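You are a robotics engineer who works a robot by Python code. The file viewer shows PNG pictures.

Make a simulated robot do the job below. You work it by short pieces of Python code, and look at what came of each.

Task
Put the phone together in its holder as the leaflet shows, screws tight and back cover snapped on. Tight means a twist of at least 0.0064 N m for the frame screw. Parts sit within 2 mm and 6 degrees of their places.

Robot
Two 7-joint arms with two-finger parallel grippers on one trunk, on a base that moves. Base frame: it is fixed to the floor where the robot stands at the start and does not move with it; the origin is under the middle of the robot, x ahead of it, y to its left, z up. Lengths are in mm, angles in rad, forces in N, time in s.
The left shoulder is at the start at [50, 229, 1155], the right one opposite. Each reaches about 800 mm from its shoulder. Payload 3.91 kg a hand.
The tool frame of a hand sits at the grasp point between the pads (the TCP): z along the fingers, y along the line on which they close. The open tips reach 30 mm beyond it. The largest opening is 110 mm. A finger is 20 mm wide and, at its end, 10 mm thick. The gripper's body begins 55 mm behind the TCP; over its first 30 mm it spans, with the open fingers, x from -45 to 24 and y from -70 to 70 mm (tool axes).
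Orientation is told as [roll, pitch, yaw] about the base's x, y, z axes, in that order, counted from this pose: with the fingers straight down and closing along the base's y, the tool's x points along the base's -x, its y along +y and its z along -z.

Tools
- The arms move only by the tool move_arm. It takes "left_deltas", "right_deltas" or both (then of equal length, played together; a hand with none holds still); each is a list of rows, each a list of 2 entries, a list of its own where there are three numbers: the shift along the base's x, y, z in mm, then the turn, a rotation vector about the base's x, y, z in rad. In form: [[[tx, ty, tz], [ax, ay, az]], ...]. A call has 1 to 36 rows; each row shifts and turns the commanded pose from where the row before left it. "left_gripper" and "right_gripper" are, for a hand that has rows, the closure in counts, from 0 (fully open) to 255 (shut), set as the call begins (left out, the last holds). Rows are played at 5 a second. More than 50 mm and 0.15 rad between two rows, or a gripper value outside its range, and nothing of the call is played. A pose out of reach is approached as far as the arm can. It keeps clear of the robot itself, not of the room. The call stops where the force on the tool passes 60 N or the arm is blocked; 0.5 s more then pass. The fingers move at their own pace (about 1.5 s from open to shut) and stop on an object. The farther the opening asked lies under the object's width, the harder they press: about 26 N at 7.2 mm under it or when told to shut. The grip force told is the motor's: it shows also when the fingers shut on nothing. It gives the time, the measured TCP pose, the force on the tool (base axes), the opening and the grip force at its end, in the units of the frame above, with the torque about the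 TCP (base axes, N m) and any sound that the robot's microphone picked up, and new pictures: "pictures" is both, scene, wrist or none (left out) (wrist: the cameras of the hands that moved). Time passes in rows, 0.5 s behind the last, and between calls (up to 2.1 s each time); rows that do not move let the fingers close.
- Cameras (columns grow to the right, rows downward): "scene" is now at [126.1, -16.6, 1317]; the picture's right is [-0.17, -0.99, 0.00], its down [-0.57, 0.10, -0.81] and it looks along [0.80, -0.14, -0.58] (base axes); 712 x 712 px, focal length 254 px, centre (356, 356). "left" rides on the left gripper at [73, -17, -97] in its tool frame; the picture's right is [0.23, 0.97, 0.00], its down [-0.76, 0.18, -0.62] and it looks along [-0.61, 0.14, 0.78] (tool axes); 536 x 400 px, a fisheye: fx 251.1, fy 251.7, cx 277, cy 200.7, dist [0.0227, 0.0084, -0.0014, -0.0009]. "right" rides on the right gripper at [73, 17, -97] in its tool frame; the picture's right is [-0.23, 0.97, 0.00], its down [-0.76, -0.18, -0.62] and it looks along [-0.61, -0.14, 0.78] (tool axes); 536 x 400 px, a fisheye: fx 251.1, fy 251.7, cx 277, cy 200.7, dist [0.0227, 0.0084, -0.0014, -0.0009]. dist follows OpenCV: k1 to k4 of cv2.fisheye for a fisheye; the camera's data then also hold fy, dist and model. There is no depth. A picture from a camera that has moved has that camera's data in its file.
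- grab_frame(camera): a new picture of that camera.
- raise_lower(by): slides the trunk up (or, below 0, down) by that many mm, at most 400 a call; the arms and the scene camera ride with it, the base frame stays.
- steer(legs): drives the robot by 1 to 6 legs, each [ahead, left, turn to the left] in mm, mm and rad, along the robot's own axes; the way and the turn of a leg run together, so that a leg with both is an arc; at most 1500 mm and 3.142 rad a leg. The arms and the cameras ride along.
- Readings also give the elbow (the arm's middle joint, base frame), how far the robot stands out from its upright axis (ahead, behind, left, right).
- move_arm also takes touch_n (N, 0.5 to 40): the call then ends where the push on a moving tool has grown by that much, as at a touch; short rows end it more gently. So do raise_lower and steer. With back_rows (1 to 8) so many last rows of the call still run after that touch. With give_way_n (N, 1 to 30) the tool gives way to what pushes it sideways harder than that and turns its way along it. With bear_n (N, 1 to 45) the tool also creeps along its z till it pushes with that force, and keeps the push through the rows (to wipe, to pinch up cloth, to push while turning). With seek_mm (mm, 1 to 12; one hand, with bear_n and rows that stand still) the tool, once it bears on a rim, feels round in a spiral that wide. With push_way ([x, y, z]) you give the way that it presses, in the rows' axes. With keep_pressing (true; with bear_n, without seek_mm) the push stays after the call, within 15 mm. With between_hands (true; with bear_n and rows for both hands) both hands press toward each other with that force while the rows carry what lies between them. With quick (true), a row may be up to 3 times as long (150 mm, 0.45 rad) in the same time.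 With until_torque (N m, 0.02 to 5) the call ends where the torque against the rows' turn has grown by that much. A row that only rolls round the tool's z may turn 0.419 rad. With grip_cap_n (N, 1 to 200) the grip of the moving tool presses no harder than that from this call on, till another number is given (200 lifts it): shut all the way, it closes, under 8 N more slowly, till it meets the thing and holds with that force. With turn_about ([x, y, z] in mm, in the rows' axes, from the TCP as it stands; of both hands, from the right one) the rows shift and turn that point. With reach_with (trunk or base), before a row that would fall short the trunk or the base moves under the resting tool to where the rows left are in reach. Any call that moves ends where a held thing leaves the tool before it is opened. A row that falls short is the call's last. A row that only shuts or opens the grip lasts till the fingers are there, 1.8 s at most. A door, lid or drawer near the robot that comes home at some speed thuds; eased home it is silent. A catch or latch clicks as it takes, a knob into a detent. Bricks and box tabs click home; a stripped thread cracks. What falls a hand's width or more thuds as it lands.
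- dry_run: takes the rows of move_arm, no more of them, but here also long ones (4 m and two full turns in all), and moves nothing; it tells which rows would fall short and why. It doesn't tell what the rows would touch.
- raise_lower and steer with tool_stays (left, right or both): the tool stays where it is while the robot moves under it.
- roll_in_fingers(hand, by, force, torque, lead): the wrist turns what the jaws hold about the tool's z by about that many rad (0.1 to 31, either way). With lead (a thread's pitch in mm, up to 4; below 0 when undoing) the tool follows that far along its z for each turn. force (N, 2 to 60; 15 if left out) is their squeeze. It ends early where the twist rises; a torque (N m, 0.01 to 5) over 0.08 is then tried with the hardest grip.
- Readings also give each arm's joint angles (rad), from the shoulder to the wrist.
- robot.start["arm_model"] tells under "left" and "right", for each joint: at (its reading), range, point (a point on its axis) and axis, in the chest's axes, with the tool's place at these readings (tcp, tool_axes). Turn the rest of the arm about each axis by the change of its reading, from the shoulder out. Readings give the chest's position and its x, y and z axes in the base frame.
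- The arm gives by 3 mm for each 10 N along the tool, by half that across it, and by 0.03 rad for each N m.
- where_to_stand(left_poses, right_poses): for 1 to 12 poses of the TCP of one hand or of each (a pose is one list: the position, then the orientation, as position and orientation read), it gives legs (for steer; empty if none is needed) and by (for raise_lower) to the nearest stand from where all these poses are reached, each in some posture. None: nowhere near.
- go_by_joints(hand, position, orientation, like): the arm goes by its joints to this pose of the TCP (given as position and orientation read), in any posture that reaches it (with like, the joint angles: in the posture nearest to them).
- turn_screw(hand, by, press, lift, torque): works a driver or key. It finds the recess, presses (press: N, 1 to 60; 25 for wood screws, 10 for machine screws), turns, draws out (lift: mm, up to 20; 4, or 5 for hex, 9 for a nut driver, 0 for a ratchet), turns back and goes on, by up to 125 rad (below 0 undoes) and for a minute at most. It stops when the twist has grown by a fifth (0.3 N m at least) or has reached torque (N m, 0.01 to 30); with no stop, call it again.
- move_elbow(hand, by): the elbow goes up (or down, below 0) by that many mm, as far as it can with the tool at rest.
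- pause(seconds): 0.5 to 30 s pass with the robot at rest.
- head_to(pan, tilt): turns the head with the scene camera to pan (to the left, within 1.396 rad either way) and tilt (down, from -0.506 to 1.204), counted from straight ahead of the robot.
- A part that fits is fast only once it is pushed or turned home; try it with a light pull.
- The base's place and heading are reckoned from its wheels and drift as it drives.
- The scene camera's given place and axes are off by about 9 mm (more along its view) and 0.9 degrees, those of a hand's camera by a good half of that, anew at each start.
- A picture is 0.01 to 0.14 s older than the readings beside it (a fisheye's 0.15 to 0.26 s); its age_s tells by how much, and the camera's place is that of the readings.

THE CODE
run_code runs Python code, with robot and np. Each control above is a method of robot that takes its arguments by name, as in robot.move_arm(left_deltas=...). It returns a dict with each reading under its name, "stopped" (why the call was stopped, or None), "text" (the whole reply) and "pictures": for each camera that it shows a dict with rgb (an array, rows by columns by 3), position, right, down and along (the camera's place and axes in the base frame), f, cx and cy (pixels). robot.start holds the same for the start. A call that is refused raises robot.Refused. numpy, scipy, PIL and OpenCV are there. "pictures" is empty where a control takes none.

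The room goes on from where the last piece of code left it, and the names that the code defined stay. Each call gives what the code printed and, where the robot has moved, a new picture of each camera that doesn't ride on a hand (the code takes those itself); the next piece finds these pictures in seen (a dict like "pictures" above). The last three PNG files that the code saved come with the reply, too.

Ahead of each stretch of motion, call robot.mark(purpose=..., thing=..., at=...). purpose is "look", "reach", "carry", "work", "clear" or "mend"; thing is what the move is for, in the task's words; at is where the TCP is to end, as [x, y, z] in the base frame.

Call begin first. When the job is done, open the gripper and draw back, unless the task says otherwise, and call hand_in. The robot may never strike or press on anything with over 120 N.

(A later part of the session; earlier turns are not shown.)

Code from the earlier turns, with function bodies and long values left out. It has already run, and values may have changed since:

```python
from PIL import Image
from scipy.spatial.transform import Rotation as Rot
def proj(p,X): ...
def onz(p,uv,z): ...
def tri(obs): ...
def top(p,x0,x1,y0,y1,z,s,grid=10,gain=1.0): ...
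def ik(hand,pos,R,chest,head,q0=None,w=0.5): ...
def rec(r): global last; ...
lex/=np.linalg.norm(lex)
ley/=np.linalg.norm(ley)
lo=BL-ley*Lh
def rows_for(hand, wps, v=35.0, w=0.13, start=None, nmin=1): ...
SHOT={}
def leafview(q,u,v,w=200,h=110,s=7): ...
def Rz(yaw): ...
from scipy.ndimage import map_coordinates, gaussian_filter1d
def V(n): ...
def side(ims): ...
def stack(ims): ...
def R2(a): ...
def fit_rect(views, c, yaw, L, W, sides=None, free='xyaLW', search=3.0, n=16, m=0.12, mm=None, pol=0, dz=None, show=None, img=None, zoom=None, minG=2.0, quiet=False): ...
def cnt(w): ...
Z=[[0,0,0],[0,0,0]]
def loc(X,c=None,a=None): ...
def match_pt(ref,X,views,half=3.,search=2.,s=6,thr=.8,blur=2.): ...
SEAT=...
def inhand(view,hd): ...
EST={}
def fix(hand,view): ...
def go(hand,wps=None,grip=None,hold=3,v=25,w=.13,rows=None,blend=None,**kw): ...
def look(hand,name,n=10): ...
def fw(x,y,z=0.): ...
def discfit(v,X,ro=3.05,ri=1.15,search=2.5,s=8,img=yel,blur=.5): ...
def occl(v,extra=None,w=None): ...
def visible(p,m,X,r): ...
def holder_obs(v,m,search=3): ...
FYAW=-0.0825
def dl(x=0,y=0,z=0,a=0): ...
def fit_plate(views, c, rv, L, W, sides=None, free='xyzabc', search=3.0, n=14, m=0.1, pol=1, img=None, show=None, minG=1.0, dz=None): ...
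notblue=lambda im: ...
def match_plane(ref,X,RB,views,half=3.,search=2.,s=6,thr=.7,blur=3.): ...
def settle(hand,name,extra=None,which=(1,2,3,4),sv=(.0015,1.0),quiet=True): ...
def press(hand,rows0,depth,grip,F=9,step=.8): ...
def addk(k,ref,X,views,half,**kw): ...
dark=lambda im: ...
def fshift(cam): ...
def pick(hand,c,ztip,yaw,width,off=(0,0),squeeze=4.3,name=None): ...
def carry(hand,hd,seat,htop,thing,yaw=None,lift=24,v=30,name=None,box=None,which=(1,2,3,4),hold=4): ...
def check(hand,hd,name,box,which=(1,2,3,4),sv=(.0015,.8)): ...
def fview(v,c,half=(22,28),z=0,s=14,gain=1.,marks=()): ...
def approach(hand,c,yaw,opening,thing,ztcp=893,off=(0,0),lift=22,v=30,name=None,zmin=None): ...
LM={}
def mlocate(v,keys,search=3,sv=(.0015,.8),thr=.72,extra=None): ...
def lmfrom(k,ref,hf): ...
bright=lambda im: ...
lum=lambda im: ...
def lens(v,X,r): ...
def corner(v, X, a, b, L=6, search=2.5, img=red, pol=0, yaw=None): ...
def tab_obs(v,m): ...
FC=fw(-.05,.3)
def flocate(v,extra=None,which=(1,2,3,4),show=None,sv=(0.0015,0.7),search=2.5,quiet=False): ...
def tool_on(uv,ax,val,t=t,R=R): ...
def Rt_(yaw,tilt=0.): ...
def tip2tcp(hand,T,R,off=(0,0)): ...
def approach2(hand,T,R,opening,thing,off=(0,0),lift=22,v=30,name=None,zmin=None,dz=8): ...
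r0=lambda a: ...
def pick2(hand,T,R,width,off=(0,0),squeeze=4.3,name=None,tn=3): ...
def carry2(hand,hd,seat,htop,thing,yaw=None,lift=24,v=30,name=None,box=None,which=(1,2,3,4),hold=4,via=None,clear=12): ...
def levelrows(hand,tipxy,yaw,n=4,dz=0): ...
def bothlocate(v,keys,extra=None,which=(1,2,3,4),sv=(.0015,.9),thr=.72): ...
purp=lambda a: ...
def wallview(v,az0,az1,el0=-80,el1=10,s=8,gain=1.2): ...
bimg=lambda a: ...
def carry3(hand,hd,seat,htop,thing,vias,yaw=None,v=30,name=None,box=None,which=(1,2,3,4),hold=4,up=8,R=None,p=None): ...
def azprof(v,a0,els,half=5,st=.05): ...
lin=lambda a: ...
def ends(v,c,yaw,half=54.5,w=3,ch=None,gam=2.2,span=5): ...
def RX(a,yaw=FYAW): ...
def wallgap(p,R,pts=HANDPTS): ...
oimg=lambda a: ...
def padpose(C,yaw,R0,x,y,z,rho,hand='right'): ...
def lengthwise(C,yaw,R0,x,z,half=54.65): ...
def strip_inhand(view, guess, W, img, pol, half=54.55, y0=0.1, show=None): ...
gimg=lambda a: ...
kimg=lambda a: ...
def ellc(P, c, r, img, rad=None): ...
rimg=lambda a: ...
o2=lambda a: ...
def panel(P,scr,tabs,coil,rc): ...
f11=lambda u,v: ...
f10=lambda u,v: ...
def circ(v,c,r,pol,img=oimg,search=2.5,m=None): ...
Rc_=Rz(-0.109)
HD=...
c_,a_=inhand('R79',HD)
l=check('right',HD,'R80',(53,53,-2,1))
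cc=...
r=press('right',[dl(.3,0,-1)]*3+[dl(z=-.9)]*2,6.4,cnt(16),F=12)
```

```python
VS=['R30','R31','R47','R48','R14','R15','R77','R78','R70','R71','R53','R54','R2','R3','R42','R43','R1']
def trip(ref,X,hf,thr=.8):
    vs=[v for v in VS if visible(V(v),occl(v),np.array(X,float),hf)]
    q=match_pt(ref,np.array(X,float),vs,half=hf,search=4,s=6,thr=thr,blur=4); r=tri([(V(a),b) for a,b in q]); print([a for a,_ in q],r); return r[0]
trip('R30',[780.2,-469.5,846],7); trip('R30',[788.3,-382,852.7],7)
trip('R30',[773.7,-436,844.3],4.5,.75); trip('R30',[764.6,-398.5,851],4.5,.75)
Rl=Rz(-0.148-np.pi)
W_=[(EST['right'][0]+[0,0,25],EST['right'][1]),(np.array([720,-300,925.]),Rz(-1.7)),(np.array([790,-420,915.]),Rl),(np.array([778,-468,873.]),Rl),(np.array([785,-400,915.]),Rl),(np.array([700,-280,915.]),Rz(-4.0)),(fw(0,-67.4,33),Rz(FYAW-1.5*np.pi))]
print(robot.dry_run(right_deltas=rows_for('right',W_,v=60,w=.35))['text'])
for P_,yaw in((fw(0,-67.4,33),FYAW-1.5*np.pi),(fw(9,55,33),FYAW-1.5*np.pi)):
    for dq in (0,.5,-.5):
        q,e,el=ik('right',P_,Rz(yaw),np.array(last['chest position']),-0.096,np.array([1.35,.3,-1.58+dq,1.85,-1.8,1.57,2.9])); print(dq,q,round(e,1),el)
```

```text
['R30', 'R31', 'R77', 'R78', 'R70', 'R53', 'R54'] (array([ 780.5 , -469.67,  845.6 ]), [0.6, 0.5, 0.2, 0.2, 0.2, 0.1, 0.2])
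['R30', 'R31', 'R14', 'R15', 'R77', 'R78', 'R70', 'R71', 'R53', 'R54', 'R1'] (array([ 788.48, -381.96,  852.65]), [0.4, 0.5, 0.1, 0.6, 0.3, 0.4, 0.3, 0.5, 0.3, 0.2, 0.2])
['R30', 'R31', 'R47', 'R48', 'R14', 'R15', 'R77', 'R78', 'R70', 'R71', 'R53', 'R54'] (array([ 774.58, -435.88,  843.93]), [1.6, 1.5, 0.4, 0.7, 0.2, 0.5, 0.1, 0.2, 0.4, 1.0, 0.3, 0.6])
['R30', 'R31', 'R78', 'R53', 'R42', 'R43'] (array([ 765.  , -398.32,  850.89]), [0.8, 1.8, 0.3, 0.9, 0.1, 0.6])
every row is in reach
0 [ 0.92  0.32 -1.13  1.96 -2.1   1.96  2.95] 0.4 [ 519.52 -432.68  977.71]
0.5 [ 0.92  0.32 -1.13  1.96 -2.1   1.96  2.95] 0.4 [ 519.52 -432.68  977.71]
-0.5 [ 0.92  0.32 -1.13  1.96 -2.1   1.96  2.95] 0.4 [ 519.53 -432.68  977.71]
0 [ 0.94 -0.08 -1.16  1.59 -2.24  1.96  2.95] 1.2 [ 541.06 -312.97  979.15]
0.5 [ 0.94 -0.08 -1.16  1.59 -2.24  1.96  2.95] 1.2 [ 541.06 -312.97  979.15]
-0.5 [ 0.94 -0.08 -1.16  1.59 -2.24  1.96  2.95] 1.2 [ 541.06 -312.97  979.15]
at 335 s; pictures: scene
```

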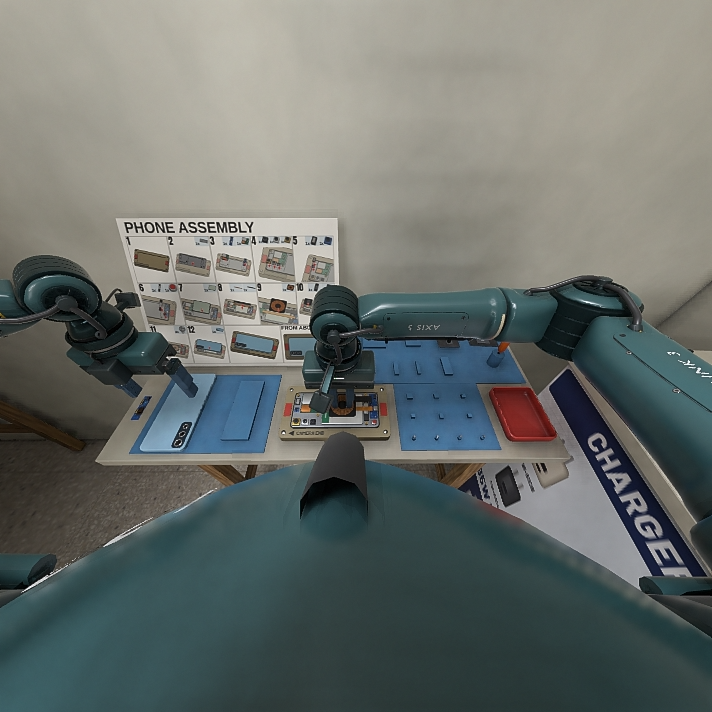

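```python
def drv_edges(v,zs,c=(711,-461.3)):
    p=V(v); im=p['rgb'].astype(float); im=im[...,0]-im[...,2]; m=occl(v); out=[]
    a=np.array(c)-p['position'][:2]; D=np.linalg.norm(a); a/=D; n=np.array([-a[1],a[0]]); s=np.arange(-16,16,.1)
    for z in zs:
        X=np.c_[np.array(c)+s[:,None]*n,np.full(len(s),z)]; uv=proj(p,X)
        if ((X-p['position'])@p['along']).min()<5 or uv.min()<2 or uv[:,0].max()>533 or uv[:,1].max()>397 or m[uv[:,1].astype(int),uv[:,0].astype(int)].min()==0: continue
        pr=map_coordinates(im,[uv[:,1],uv[:,0]],order=1); bg=(pr[:20].mean()+pr[-20:].mean())/2; pk=np.percentile(pr,80)
        if pk-bg<50: continue
        g=gaussian_filter1d(pr,5,order=1); out.append((z,n,(s[g.argmax()]+s[g.argmin()])/2,s[g.argmin()]-s[g.argmax()]))
    return out
rows_=[]
for v in SHOT:
    if v[0]=='R':
        o=drv_edges(v,[905,920,935,950])
        if o: print(v,[(z,round(a,1),round(w,1)) for z,n,a,w in o],o[0][1]); rows_+=o
for z0 in(905,920,935,950):
    A=np.array([n for z,n,a,w in rows_ if z==z0]); b=np.array([a for z,n,a,w in rows_ if z==z0]); print(z0,np.array([711,-461.3])+np.linalg.lstsq(A,b,rcond=None)[0],np.median([w for z,n,a,w in rows_ if z==z0]))
side([Image.fromarray(SHOT[v]['rgb']).crop((10,255,110,365)).resize((800,880),Image.BICUBIC) for v in['R55','R66']]).save('a.png')
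```

```text
R1 [(905, np.float64(-0.1), np.float64(14.8)), (920, np.float64(-0.4), np.float64(15.1))] [0.94 0.35]
905 [ 710.91 -461.33] 14.79999999999995
920 [ 710.67 -461.42] 15.099999999999946
Traceback (most recent call last):
  File "code185", line 17, in <module>
    A=np.array([n for z,n,a,w in rows_ if z==z0]); b=np.array([a for z,n,a,w in rows_ if z==z0]); print(z0,np.array([711,-461.3])+np.linalg.lstsq(A,b,rcond=None)[0],np.median([w for z,n,a,w in rows_ if z==z0]))
                                                                                                                                  ~~~~~~~~~~~~~~~^^^^^^^^^^^^^^^^
numpy.linalg.LinAlgError: 1-dimensional array given. Array must be two-dimensional
at 335 s; pictures: none, as the robot has not moved
```

```python
def drv_edges(v,zs,c=(711,-461.3)):
    p=V(v); im=p['rgb'].astype(float); im=im[...,0]-im[...,2]; out=[]
    a=np.array(c)-p['position'][:2]; D=np.linalg.norm(a); a/=D; n=np.array([-a[1],a[0]]); s=np.arange(-15,15,.1)
    for z in zs:
        X=np.c_[np.array(c)+s[:,None]*n,np.full(len(s),z)]; uv=proj(p,X)
        if ((X-p['position'])@p['along']).min()<5 or uv.min()<2 or uv[:,0].max()>533 or uv[:,1].max()>397: continue
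        pr=map_coordinates(im,[uv[:,1],uv[:,0]],order=1); bg=max(pr[:15].mean(),pr[-15:].mean()); pk=np.percentile(pr,85)
        if pk-bg<45: continue
        g=gaussian_filter1d(pr,5,order=1); out.append((z,n,(s[g.argmax()]+s[g.argmin()])/2,s[g.argmin()]-s[g.argmax()]))
    return out
rows_=[]
for v in SHOT:
    if v[0] in 'RSP':
        o=drv_edges(v,[905,920,935,950])
        if o: print(v,[(z,float(round(a,1)),float(round(w,1))) for z,n,a,w in o],o[0][1]); rows_+=o
for z0 in(905,920,935,950):
    A=np.array([n for z,n,a,w in rows_ if z==z0]); b=np.array([a for z,n,a,w in rows_ if z==z0])
    if len(A)>1: print(z0,np.array([711,-461.3])+np.linalg.lstsq(A,b,rcond=None)[0],np.median([w for z,n,a,w in rows_ if z==z0]))
side([Image.fromarray(SHOT[v]['rgb']).crop((10,255,110,365)).resize((800,880),Image.BICUBIC) for v in['R55','R66']]).save('a.png')
```

```text
P1s [(905, -0.1, 14.6), (920, 0.1, 14.4), (935, -0.2, 15.0), (950, -0.3, 14.1)] [0.71 0.7 ]
P1l [(905, -0.5, 14.1), (920, -0.5, 14.2), (935, -0.4, 14.8), (950, -0.7, 15.1)] [0.99 0.11]
P1r [(905, 0.1, 14.7), (920, 0.2, 14.8), (935, 0.4, 15.2), (950, 0.7, 15.6)] [0.61 0.79]
P0l [(905, 0.3, 13.4), (920, 0.6, 14.5), (935, 0.2, 14.0), (950, 0.7, 14.5)] [0.87 0.49]
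R1 [(905, -0.1, 14.8), (920, -0.4, 15.1), (935, -0.5, 15.2), (950, -0.7, 15.3)] [0.94 0.35]
R2 [(905, -0.3, 14.6), (920, -0.6, 14.6), (935, -0.8, 14.7)] [0.97 0.26]
R3 [(905, -0.3, 14.6), (920, -0.5, 14.7)] [0.97 0.26]
R4 [(905, -0.1, 13.5), (920, -0.1, 14.1), (935, -0.2, 14.7), (950, -0.1, 14.5)] [0.88 0.47]
R5 [(905, 0.2, 14.0), (920, -0.0, 14.0), (935, 0.3, 14.2), (950, 0.0, 14.5)] [0.88 0.47]
R6 [(905, 0.2, 14.0), (920, 0.0, 14.1), (935, 0.2, 14.1), (950, 0.1, 14.6)] [0.88 0.47]
R7 [(905, -1.1, 14.0), (920, -0.9, 14.2), (935, -0.9, 14.6), (950, -1.2, 14.6)] [0.88 0.47]
R10 [(905, -0.4, 13.1), (920, -0.4, 13.1), (935, -0.3, 13.3), (950, -0.5, 14.0)] [0.95 0.32]
R11 [(905, -0.3, 13.4), (920, -0.4, 13.3), (935, -0.7, 13.9), (950, -0.5, 14.0)] [0.95 0.32]
R12 [(905, -1.3, 13.4), (920, -1.2, 13.2), (935, -1.4, 13.9), (950, -1.6, 14.3)] [0.95 0.32]
R13 [(905, -0.4, 12.7), (920, -0.7, 13.3), (935, -0.6, 13.2), (950, -0.8, 14.0)] [0.95 0.32]
R47 [(920, 4.6, 5.3)] [0.86 0.52]
R48 [(905, 3.0, 8.4)] [0.86 0.52]
R55 [(905, -0.3, 14.1), (920, -0.5, 13.4), (935, -0.7, 14.0), (950, -0.7, 14.0)] [0.92 0.4 ]
R56 [(905, -0.2, 13.9), (920, -0.5, 13.7), (935, -0.7, 13.9), (950, -0.7, 14.0)] [0.92 0.4 ]
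R57 [(905, -0.3, 13.8), (920, -0.5, 13.9), (935, -0.5, 14.1), (950, -0.8, 13.9)] [0.92 0.4 ]
R58 [(905, -0.4, 13.4), (920, -0.6, 13.9), (935, -0.5, 14.1), (950, -0.6, 14.4)] [0.92 0.4 ]
R59 [(905, -0.5, 13.3), (920, -0.3, 13.6), (935, -0.4, 14.0), (950, -0.4, 14.2)] [0.92 0.4 ]
R60 [(905, -0.3, 13.8), (920, -0.7, 13.5), (935, -0.6, 13.8), (950, -0.8, 14.0)] [0.92 0.4 ]
S61 [(905, 0.2, 14.0)] [0.71 0.7 ]
R66 [(905, -0.6, 13.7), (920, -0.6, 13.8), (935, -0.7, 13.9), (950, -0.9, 13.7)] [0.88 0.48]
R67 [(905, 0.0, 13.3), (920, -0.2, 13.8), (935, -0.3, 14.2), (950, -0.2, 14.4)] [0.88 0.48]
R68 [(905, -0.7, 13.0), (920, -0.3, 13.8), (935, -0.5, 13.9), (950, -0.6, 13.8)] [0.88 0.48]
R69 [(905, -0.1, 13.8), (920, -0.3, 13.9), (935, -0.3, 14.1), (950, -0.7, 14.1)] [0.91 0.41]
R73 [(905, -0.6, 13.7), (920, -0.7, 13.8), (935, -0.9, 13.8), (950, -0.8, 14.3)] [0.92 0.4 ]
R74 [(905, -0.7, 13.2), (920, -0.6, 13.6), (935, -0.7, 13.8), (950, -0.8, 14.2)] [0.92 0.4 ]
R75 [(905, -0.5, 13.9), (920, -0.6, 14.0), (935, -0.8, 13.8), (950, -0.8, 14.4)] [0.92 0.4 ]
R76 [(905, -0.4, 14.0), (920, -0.5, 14.0), (935, -0.3, 14.1)] [0.93 0.37]
R79 [(905, -0.6, 13.5), (920, -0.5, 13.7), (935, -0.4, 14.1), (950, -0.8, 14.1)] [0.92 0.4 ]
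R80 [(905, -0.2, 13.4), (920, 0.0, 13.3), (935, -0.2, 14.0), (950, -0.2, 14.3)] [0.92 0.39]
R81 [(905, 0.0, 13.7), (920, -0.4, 13.5), (935, -0.5, 13.9), (950, -0.4, 14.1)] [0.92 0.39]
905 [ 710.23 -460.13] 13.749999999999952
920 [ 709.86 -459.34] 13.799999999999953
935 [ 710.05 -460.26] 13.999999999999952
950 [ 709.73 -459.79] 14.199999999999951
at 335 s; pictures: a.png
```

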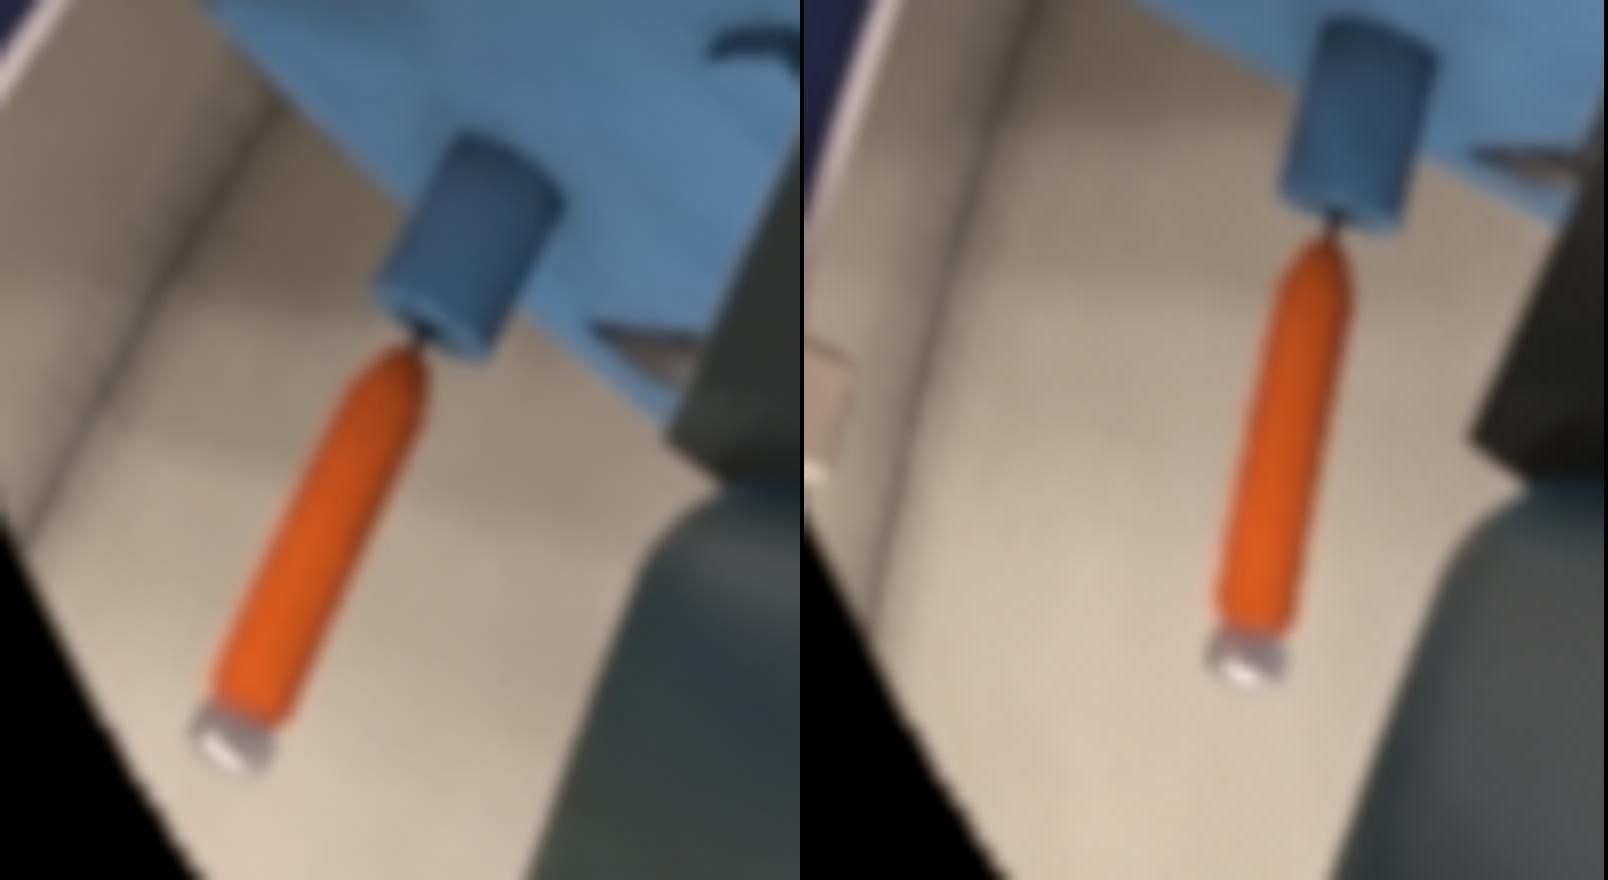

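```python
LPY=-0.148; Rl=Rot.from_rotvec(R2(LPY)@[0,.02,0]).as_matrix()@Rz(LPY-np.pi/2)
LC=np.array([780.5,-469.7,845.6]); ppre=tip2tcp('right',LC+[.8,0,5.5],Rl)
print(Rl.T@(np.array([710.3,-460.6,930])-ppre),Rl.T@(np.array([710.3,-460.6,965])-ppre))
robot.mark(purpose='reach',thing='lower plate',at=list(map(float,ppre-[0,0,7])))
p0=EST['right'][0]
go('right',[(p0+[0,0,8],None,8),(p0+[10,-18,22],None,15),(np.array([755,-370,919.]),Rl,30),(ppre+[6,30,32],Rl,25),(ppre+[5,6,18],Rl,14)],grip=cnt(21),hold=0)
r=go('right',[(ppre+[1,1,5],Rl,5),(ppre,Rl,3)],hold=4,touch_n=3)
look('right','R82'); LM['lab3']=('R30',np.array([788.48,-381.96,852.65]),9); LM['sub']=('R30',np.array([780.5,-469.67,845.6]),8)
bothlocate('R82',['lab3','sub','n3','st3'],thr=.7)
Image.fromarray(SHOT['R82']['rgb']).resize((1340,1000),Image.BICUBIC).save('a.png')
top(V('R82'),745,815,-520,-420,845.6,14,grid=10,gain=1.7).save('b.png')
```

```text
[ -0.77 -72.94 -47.45] [ -0.77 -73.64 -82.45]
t=339.3 right pos [788.2, -462.5, 898.8] ori [-0.017, 0.002, -1.718] F [-0.3, 0.4, -0.3] w 21.2 g 0.2 stopped: None
    ["right joints allow a turn about the tool's z of: [4.014, -1.92]"]
    est [ 787.08 -463.86  899.01] [  -19.1      0.6  -1718.56] M [-0.02, 0.02, -0.02]
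t=341.3 right pos [781.6, -470.8, 882.0] ori [-0.017, 0.002, -1.72] F [-0.1, 0.0, 0.3] w 21.2 g 0.1 stopped: None
    ["right joints allow a turn about the tool's z of: [4.014, -1.92]"]
    est [ 781.6  -470.45  881.1 ] [  -20.      0.  -1718.8] M [0.0, 0.0, -0.01]
['sub', 'n3']
R82 dv [ 0.11 -0.34  0.68] [-0.35 -0.25 -0.23] pt res [0.42 0.64] edge rms 0.00 tcp [ 781.37 -469.98  881.12]
at 341 s; pictures: scene, a.png, b.png
```

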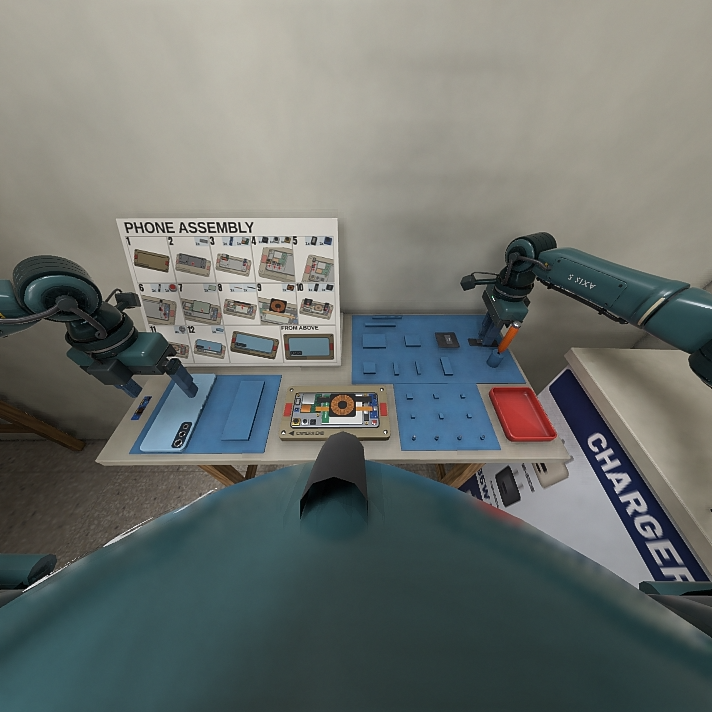

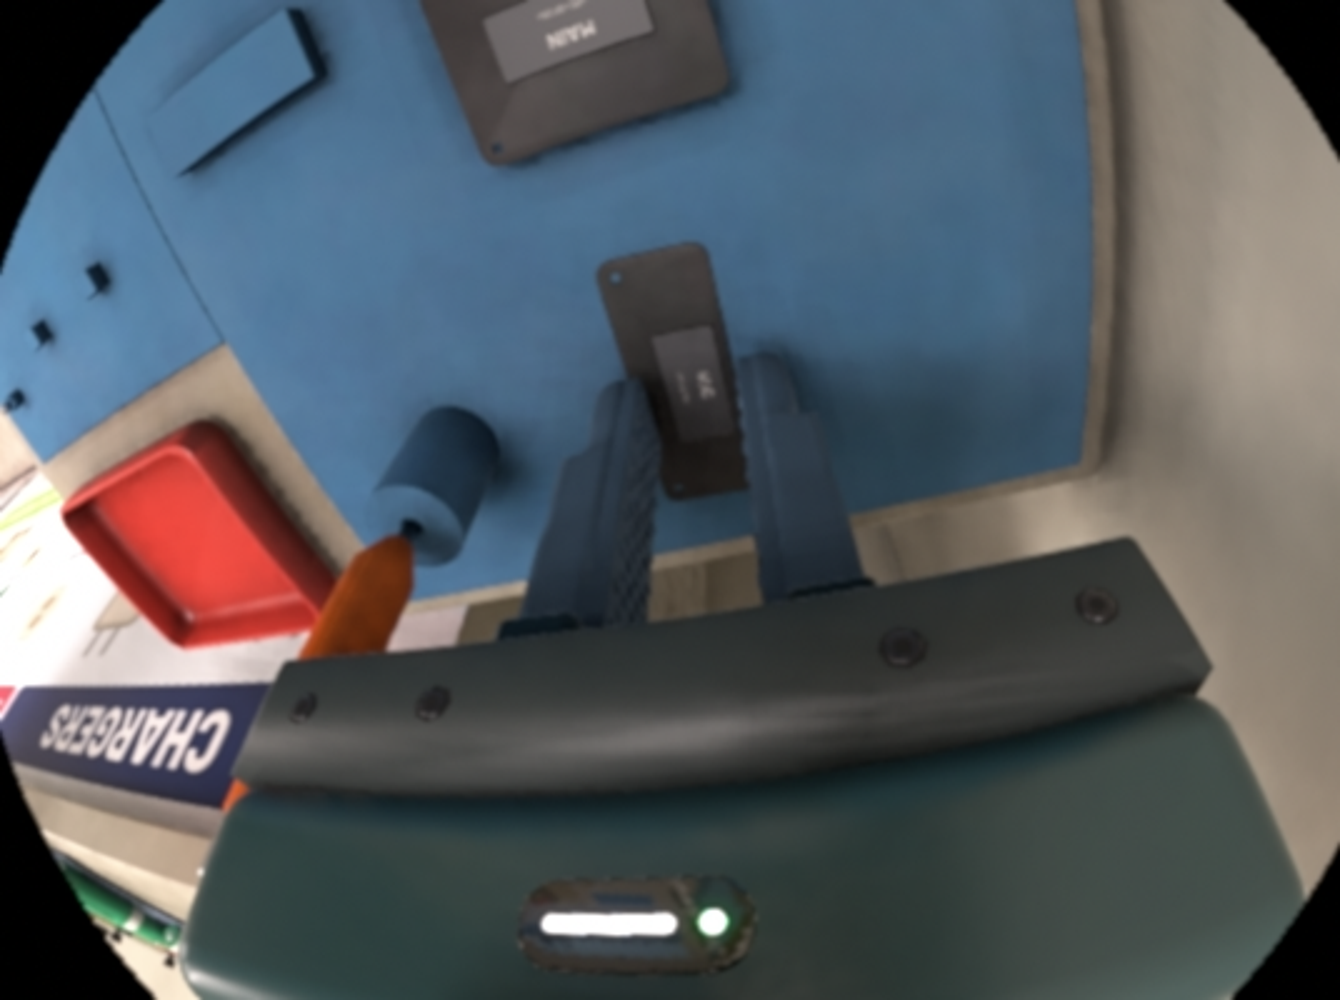

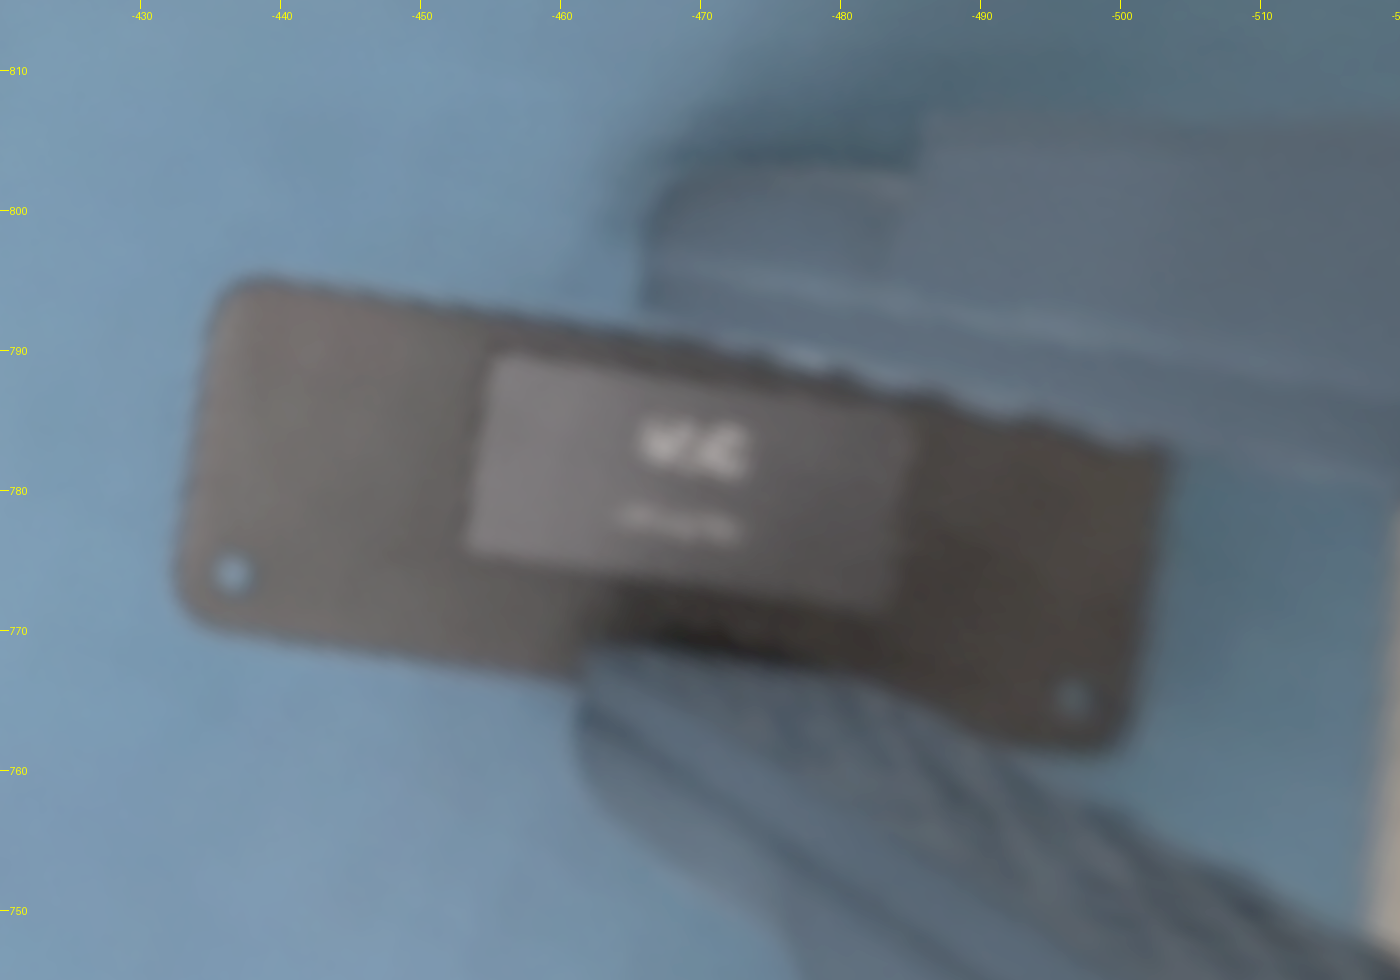

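```python
xl=fit_rect(['R82'],LC,LPY+np.pi/2,30.3,14.3,free='xyaLW',search=2,n=10,m=.15,pol=1,img=lum)
Rl=Rot.from_rotvec(R2(LPY)@[0,.008,0]).as_matrix()@Rz(LPY-np.pi/2)
tg=tip2tcp('right',[xl[0]-.1,xl[1],846.6],Rl)
rows=rows_for('right',[(tg,Rl,1.5)],start=tuple(EST['right']))+[dl(z=-.45)]*9
r=go('right',rows=rows,grip=cnt(18),hold=0,touch_n=2.2)
look('right','R83'); bothlocate('R83',['lab3','sub','n3','st3'],thr=.7); print(EST['right'][0]+EST['right'][1]@[0,0,30])
top(V('R83'),745,815,-520,-420,845.6,14,grid=10,gain=1.7).save('b.png')
```

```text
rect c [ 780.51 -469.28  845.6 ] yaw 1.4228 L 30.36 W 14.12 med res 0.09 [('R82', '+x', 10), ('R82', '+y', 10), ('R82', '-x', 10), ('R82', '-y', 10)]
t=344.5 right pos [780.5, -471.1, 873.8] ori [-0.006, 0.003, -1.72] F [-0.8, -0.4, 0.0] w 18.0 g 0.1 stopped: stopped in row 13 (right hand): the force on the tool changed by as much as was asked; the commanded pose now lies on the row's line, as far along as the tool got
    ["right joints allow a turn about the tool's z of: [4.014, -1.92]", "stopped in row 13 (right hand): the force on the tool changed by as much as was asked; the commanded pose now lies on the row's line, as far along as the tool got"]
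    est [ 780.36 -469.98  873.8 ] [   -8.      0.  -1718.8] M [-0.03, 0.01, -0.01]
['n3']
R83 dv [0.15 0.01 0.15] [ 0.07 -0.4  -0.04] pt res [0.1] edge rms 0.00 tcp [ 780.55 -469.68  873.57]
[ 780.32 -469.64  843.58]
at 344 s; pictures: scene, b.png
```

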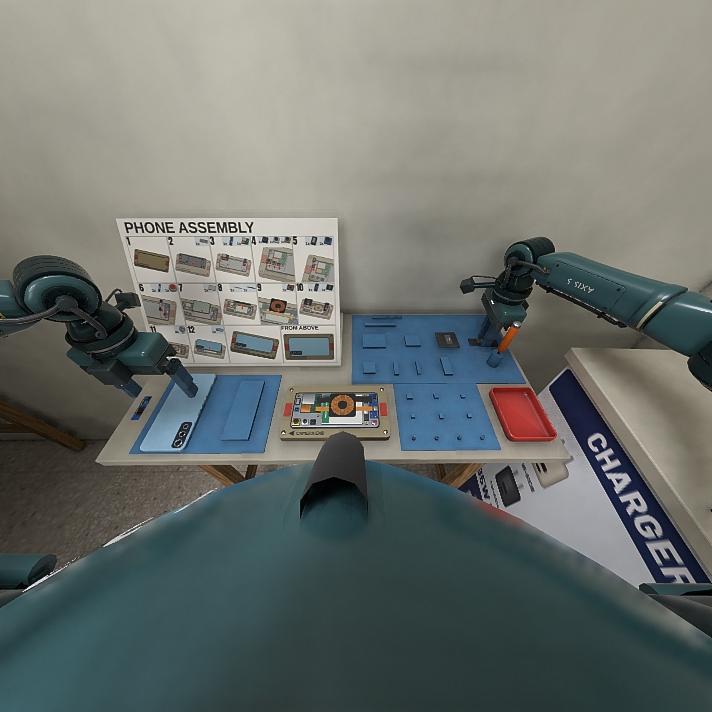

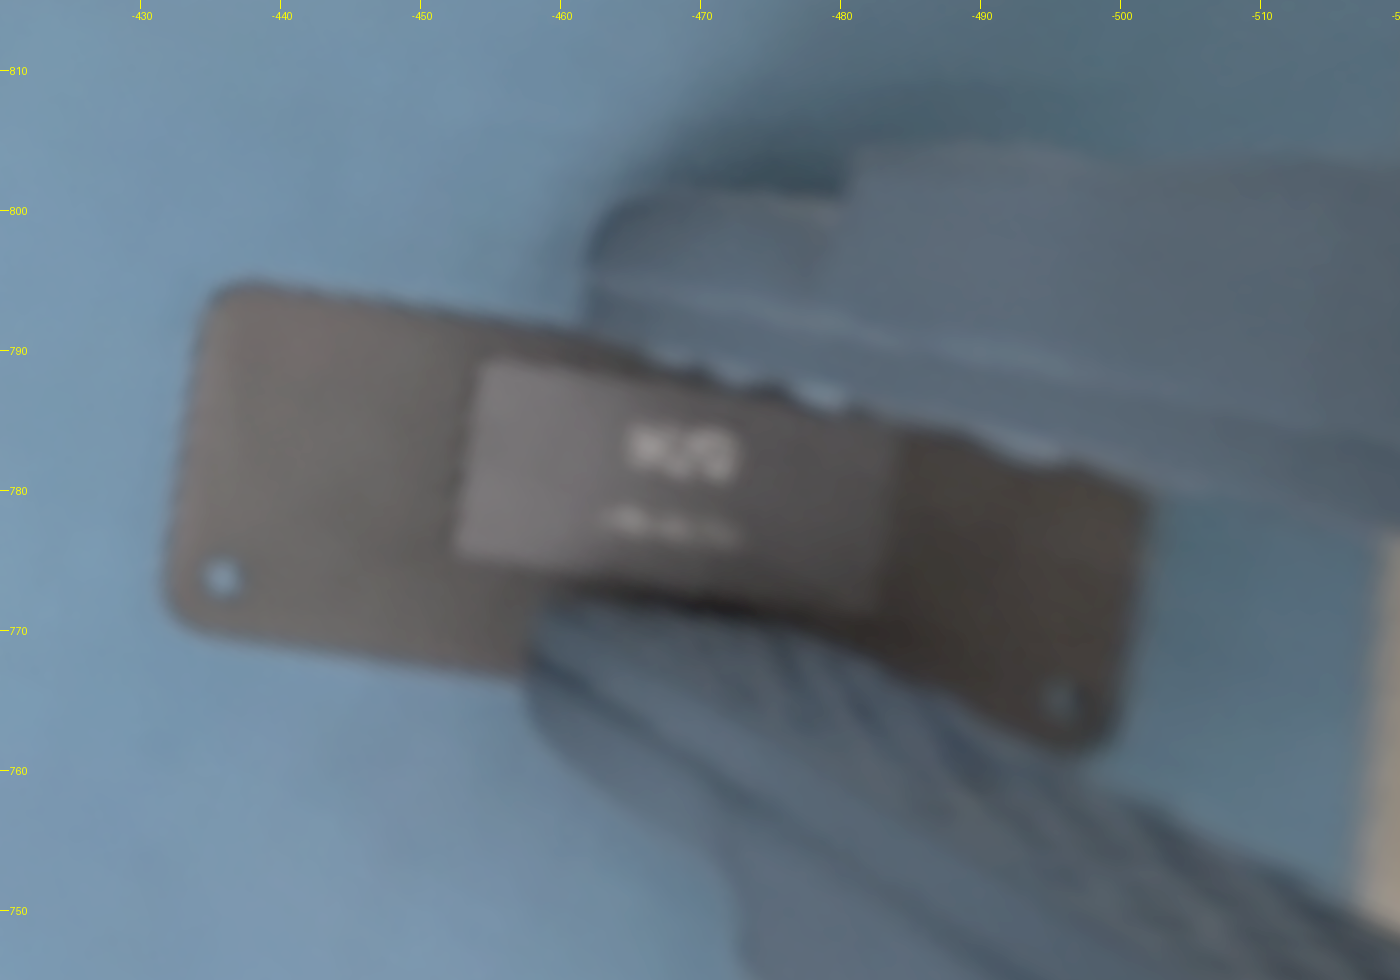

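```python
r=go('right',rows=[dl(z=.1)]+[Z]*3,grip=cnt(10.6),hold=0)
look('right','R84'); bothlocate('R84',['lab3','n3','st3'],thr=.7); print(EST['right'][0]+EST['right'][1]@[0,0,30])
bimg2=lambda a:a[...,2].astype(float)-a[...,0]
zt=(EST['right'][0]+EST['right'][1]@[0,0,30])[2]
hs=[onz(V('R84'),discfit('R84',np.array([a,b,zt]),ro=1.2,ri=0,search=2.5,img=bimg2,blur=.6)[0],zt) for a,b in((774,-436.7),(765,-497.3))]
print(hs,np.linalg.norm(hs[0]-hs[1]),np.arctan2(*(hs[0]-hs[1])[1::-1]))
xp=fit_rect(['R84'],[778,-468.3,zt],LPY+np.pi/2,70,25.5,free='xyaLW',search=2,n=16,m=.12,pol=-1,img=bimg2,show='a.png')
top(V('R84'),745,815,-520,-420,zt,14,grid=10,gain=1.7).save('b.png')
```

```text
t=345.6 right pos [780.5, -470.8, 873.8] ori [-0.006, 0.003, -1.72] F [-0.4, -0.1, 0.2] w 14.5 g 12.4 stopped: None
    ["right joints allow a turn about the tool's z of: [4.014, -1.92]"]
    est [ 780.55 -469.68  873.67] [   -7.87     0.12 -1718.91] M [0.03, -0.01, -0.03]
['n3']
R84 dv [ 0.13 -0.08  0.1 ] [-0.07 -0.31 -0.15] pt res [0.09] edge rms 0.00 tcp [ 780.61 -469.33  873.59]
[ 780.37 -469.29  843.59]
[array([ 773.39, -436.25,  843.59]), array([ 762.44, -494.99,  843.59])] 59.75341009903826 1.3863767964837728
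rect c [ 777.44 -467.92  843.59] yaw 1.4232 L 70.39 W 26.00 med res 0.07 [('R84', '+x', 16), ('R84', '+y', 6), ('R84', '-x', 12), ('R84', '-y', 6)]
at 346 s; pictures: scene, a.png, b.png
```

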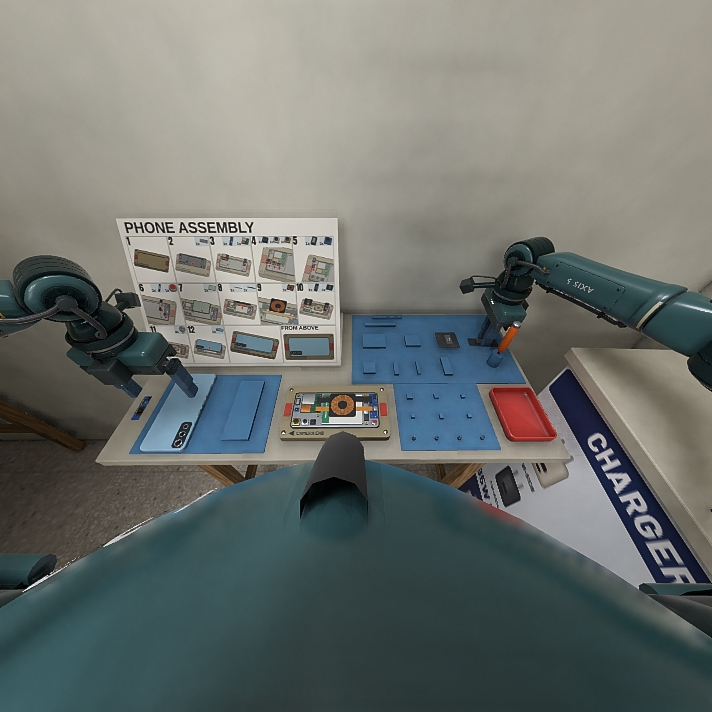

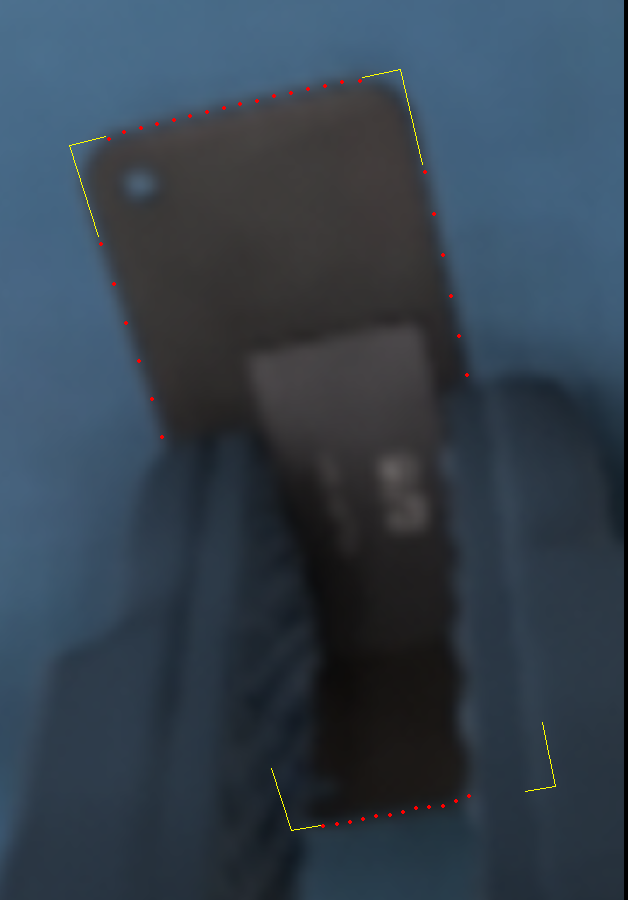

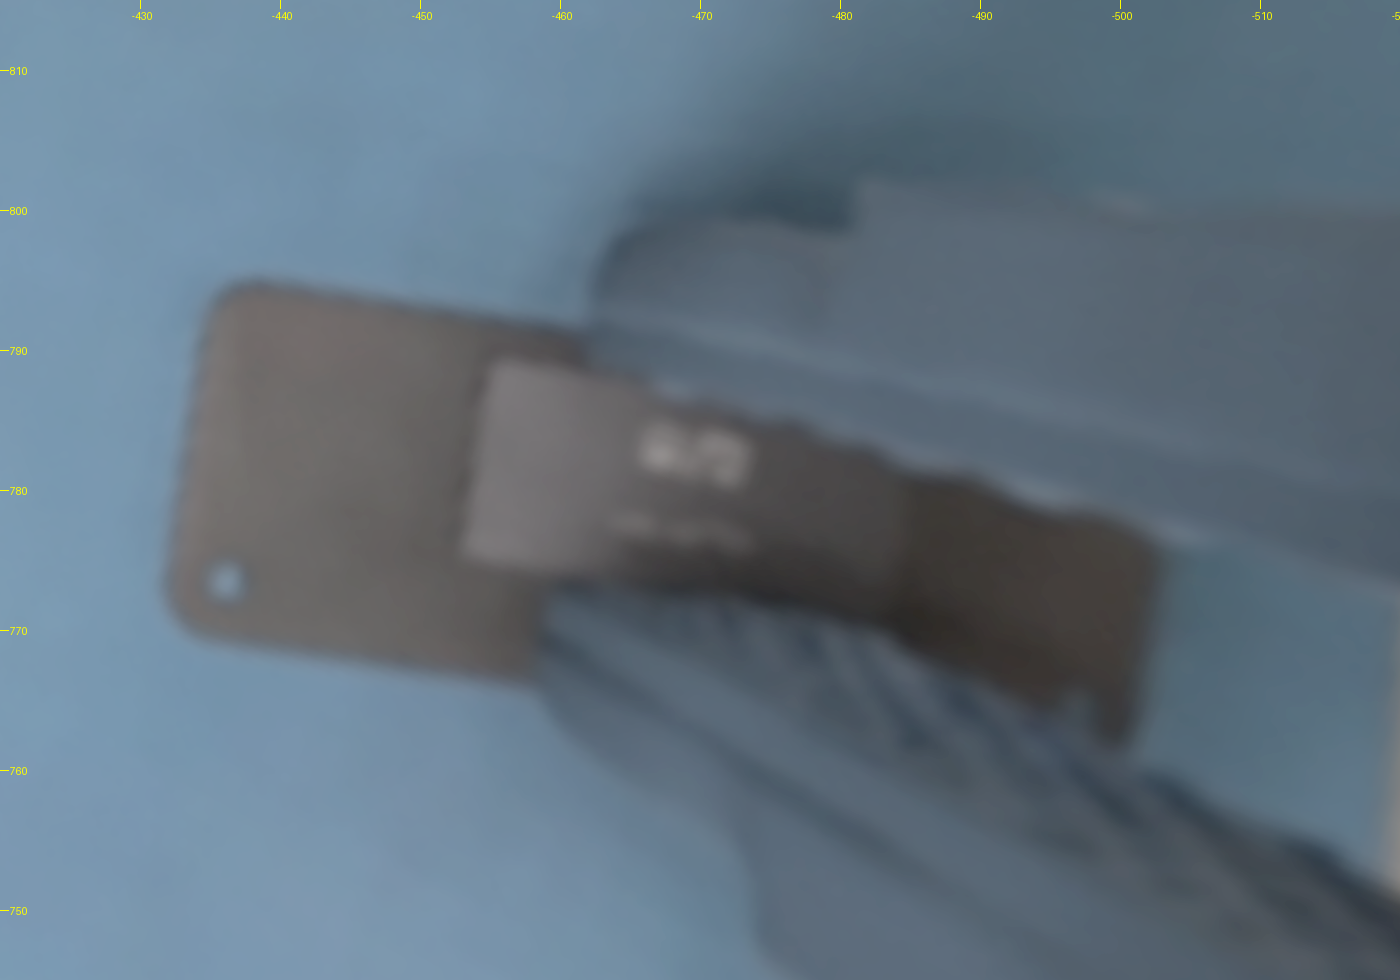

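```python
import inspect
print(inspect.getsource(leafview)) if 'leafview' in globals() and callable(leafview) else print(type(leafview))
Image.fromarray(V('R84')['rgb']).resize((1072,800),Image.BICUBIC).save('a.png')
print(EST['right'],xp,hs)
print([k for k in SHOT])
print(SEAT)
```

```text
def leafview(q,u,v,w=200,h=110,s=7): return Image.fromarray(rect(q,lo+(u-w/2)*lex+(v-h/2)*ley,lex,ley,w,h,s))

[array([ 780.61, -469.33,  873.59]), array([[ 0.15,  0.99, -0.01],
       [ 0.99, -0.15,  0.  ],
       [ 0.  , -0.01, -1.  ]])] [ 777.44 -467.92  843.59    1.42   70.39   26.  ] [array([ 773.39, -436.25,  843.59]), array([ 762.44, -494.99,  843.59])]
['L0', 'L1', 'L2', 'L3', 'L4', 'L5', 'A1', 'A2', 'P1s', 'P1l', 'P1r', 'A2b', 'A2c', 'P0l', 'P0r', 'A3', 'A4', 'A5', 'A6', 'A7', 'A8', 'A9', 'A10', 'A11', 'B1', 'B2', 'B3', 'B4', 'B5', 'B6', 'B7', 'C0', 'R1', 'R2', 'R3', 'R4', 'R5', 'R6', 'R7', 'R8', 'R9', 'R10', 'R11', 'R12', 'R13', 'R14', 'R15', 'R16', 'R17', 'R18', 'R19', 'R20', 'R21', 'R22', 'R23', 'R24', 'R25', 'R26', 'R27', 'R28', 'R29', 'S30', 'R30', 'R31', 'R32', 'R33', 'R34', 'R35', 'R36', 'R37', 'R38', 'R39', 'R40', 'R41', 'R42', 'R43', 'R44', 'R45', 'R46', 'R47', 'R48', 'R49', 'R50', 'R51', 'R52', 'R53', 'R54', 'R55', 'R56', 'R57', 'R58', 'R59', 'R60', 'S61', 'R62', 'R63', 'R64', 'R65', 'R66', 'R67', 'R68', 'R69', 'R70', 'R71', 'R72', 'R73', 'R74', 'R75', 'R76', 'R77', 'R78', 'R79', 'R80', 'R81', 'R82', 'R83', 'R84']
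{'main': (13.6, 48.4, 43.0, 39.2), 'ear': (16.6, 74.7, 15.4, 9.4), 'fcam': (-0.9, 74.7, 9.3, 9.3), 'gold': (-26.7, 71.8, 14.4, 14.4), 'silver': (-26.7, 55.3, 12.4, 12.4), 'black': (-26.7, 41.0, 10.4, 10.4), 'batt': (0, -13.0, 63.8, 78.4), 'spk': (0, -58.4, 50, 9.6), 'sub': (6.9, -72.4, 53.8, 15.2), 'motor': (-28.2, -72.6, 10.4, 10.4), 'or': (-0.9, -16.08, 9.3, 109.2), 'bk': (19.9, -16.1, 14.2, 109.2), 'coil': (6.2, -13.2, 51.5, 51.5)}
at 346 s; pictures: a.png
```

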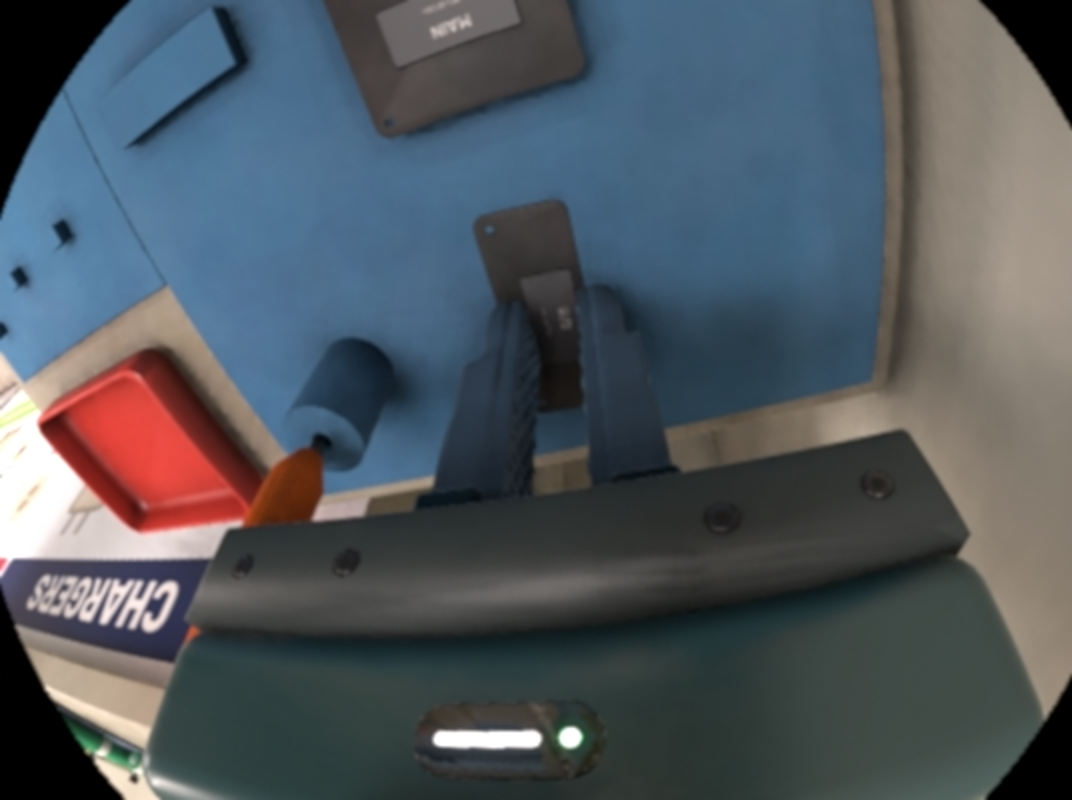

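```python
print(lo,lex,ley)
for k in ['L0','L1','L2','L3','L4','L5']:
    print(k,SHOT[k]['cam'],SHOT[k]['position'],SHOT[k]['along'])
ims=[Image.fromarray(SHOT[k]['rgb']) for k in ['L1','L2','L3','L4','L5']]
side(ims[:3]).save('a.png'); side(ims[3:]).save('b.png')
```

```text
[ 910.47  291.94 1111.92] [-0.11 -0.99  0.  ] [-0.44  0.05 -0.89]
L0 left [ 657.47  -21.93 1039.87] [1.   0.03 0.06]
L1 left [ 703.66  -22.1  1105.8 ] [1.   0.03 0.05]
L2 left [ 722.78  101.44 1105.59] [1.   0.02 0.06]
L3 left [ 683.08  115.37 1032.01] [1.   0.03 0.06]
L4 left [ 698.67  245.37 1029.71] [1.   0.03 0.06]
L5 left [663.97 254.77 961.25] [1.   0.03 0.05]
at 346 s; pictures: a.png, b.png
```

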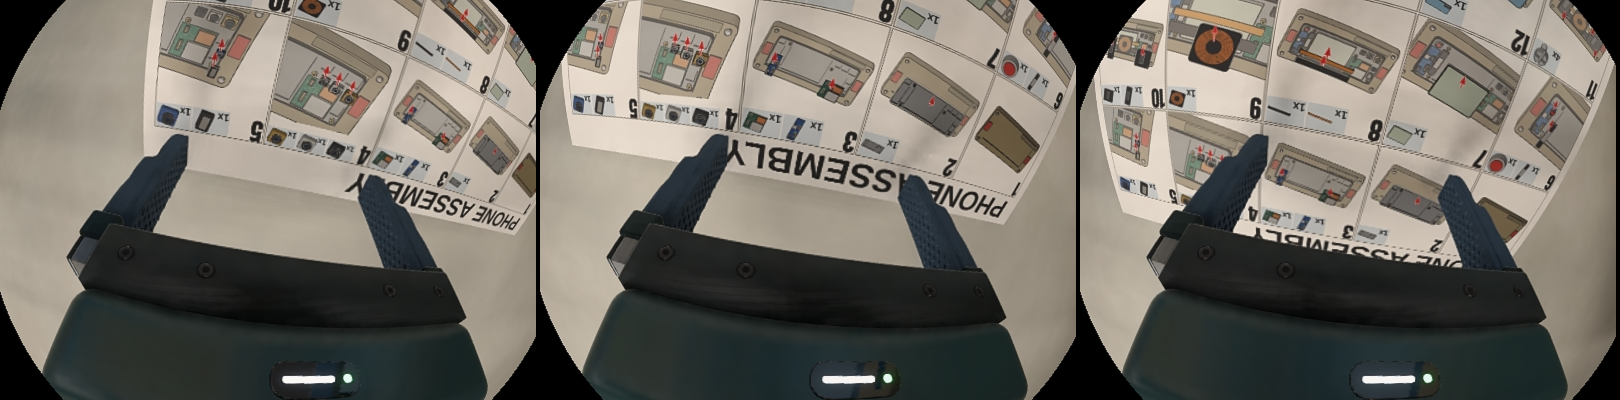

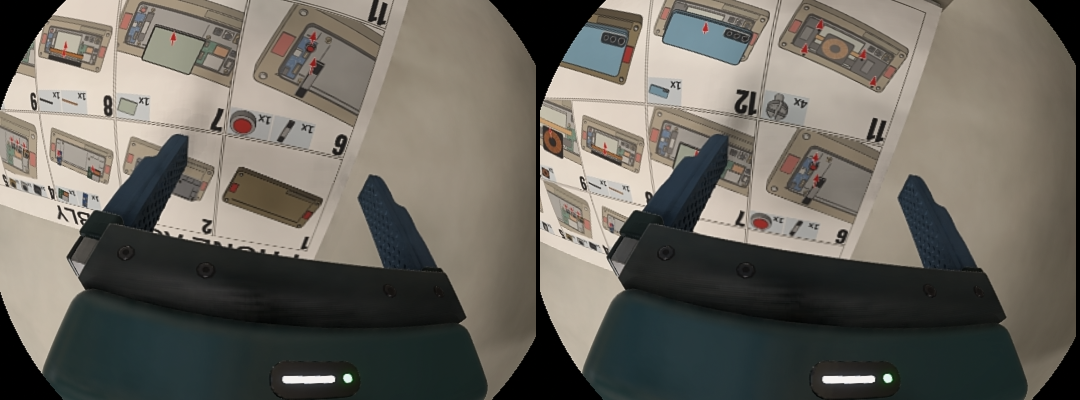

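```python
a=Image.fromarray(SHOT['L5']['rgb']).crop((0,0,400,130)).rotate(180).resize((1600,520),Image.LANCZOS)
b=Image.fromarray(SHOT['L3']['rgb']).crop((0,0,200,130)).rotate(180).resize((1000,650),Image.LANCZOS)
stack([a,b]).save('a.png')
```

```text
at 346 s; pictures: a.png
```

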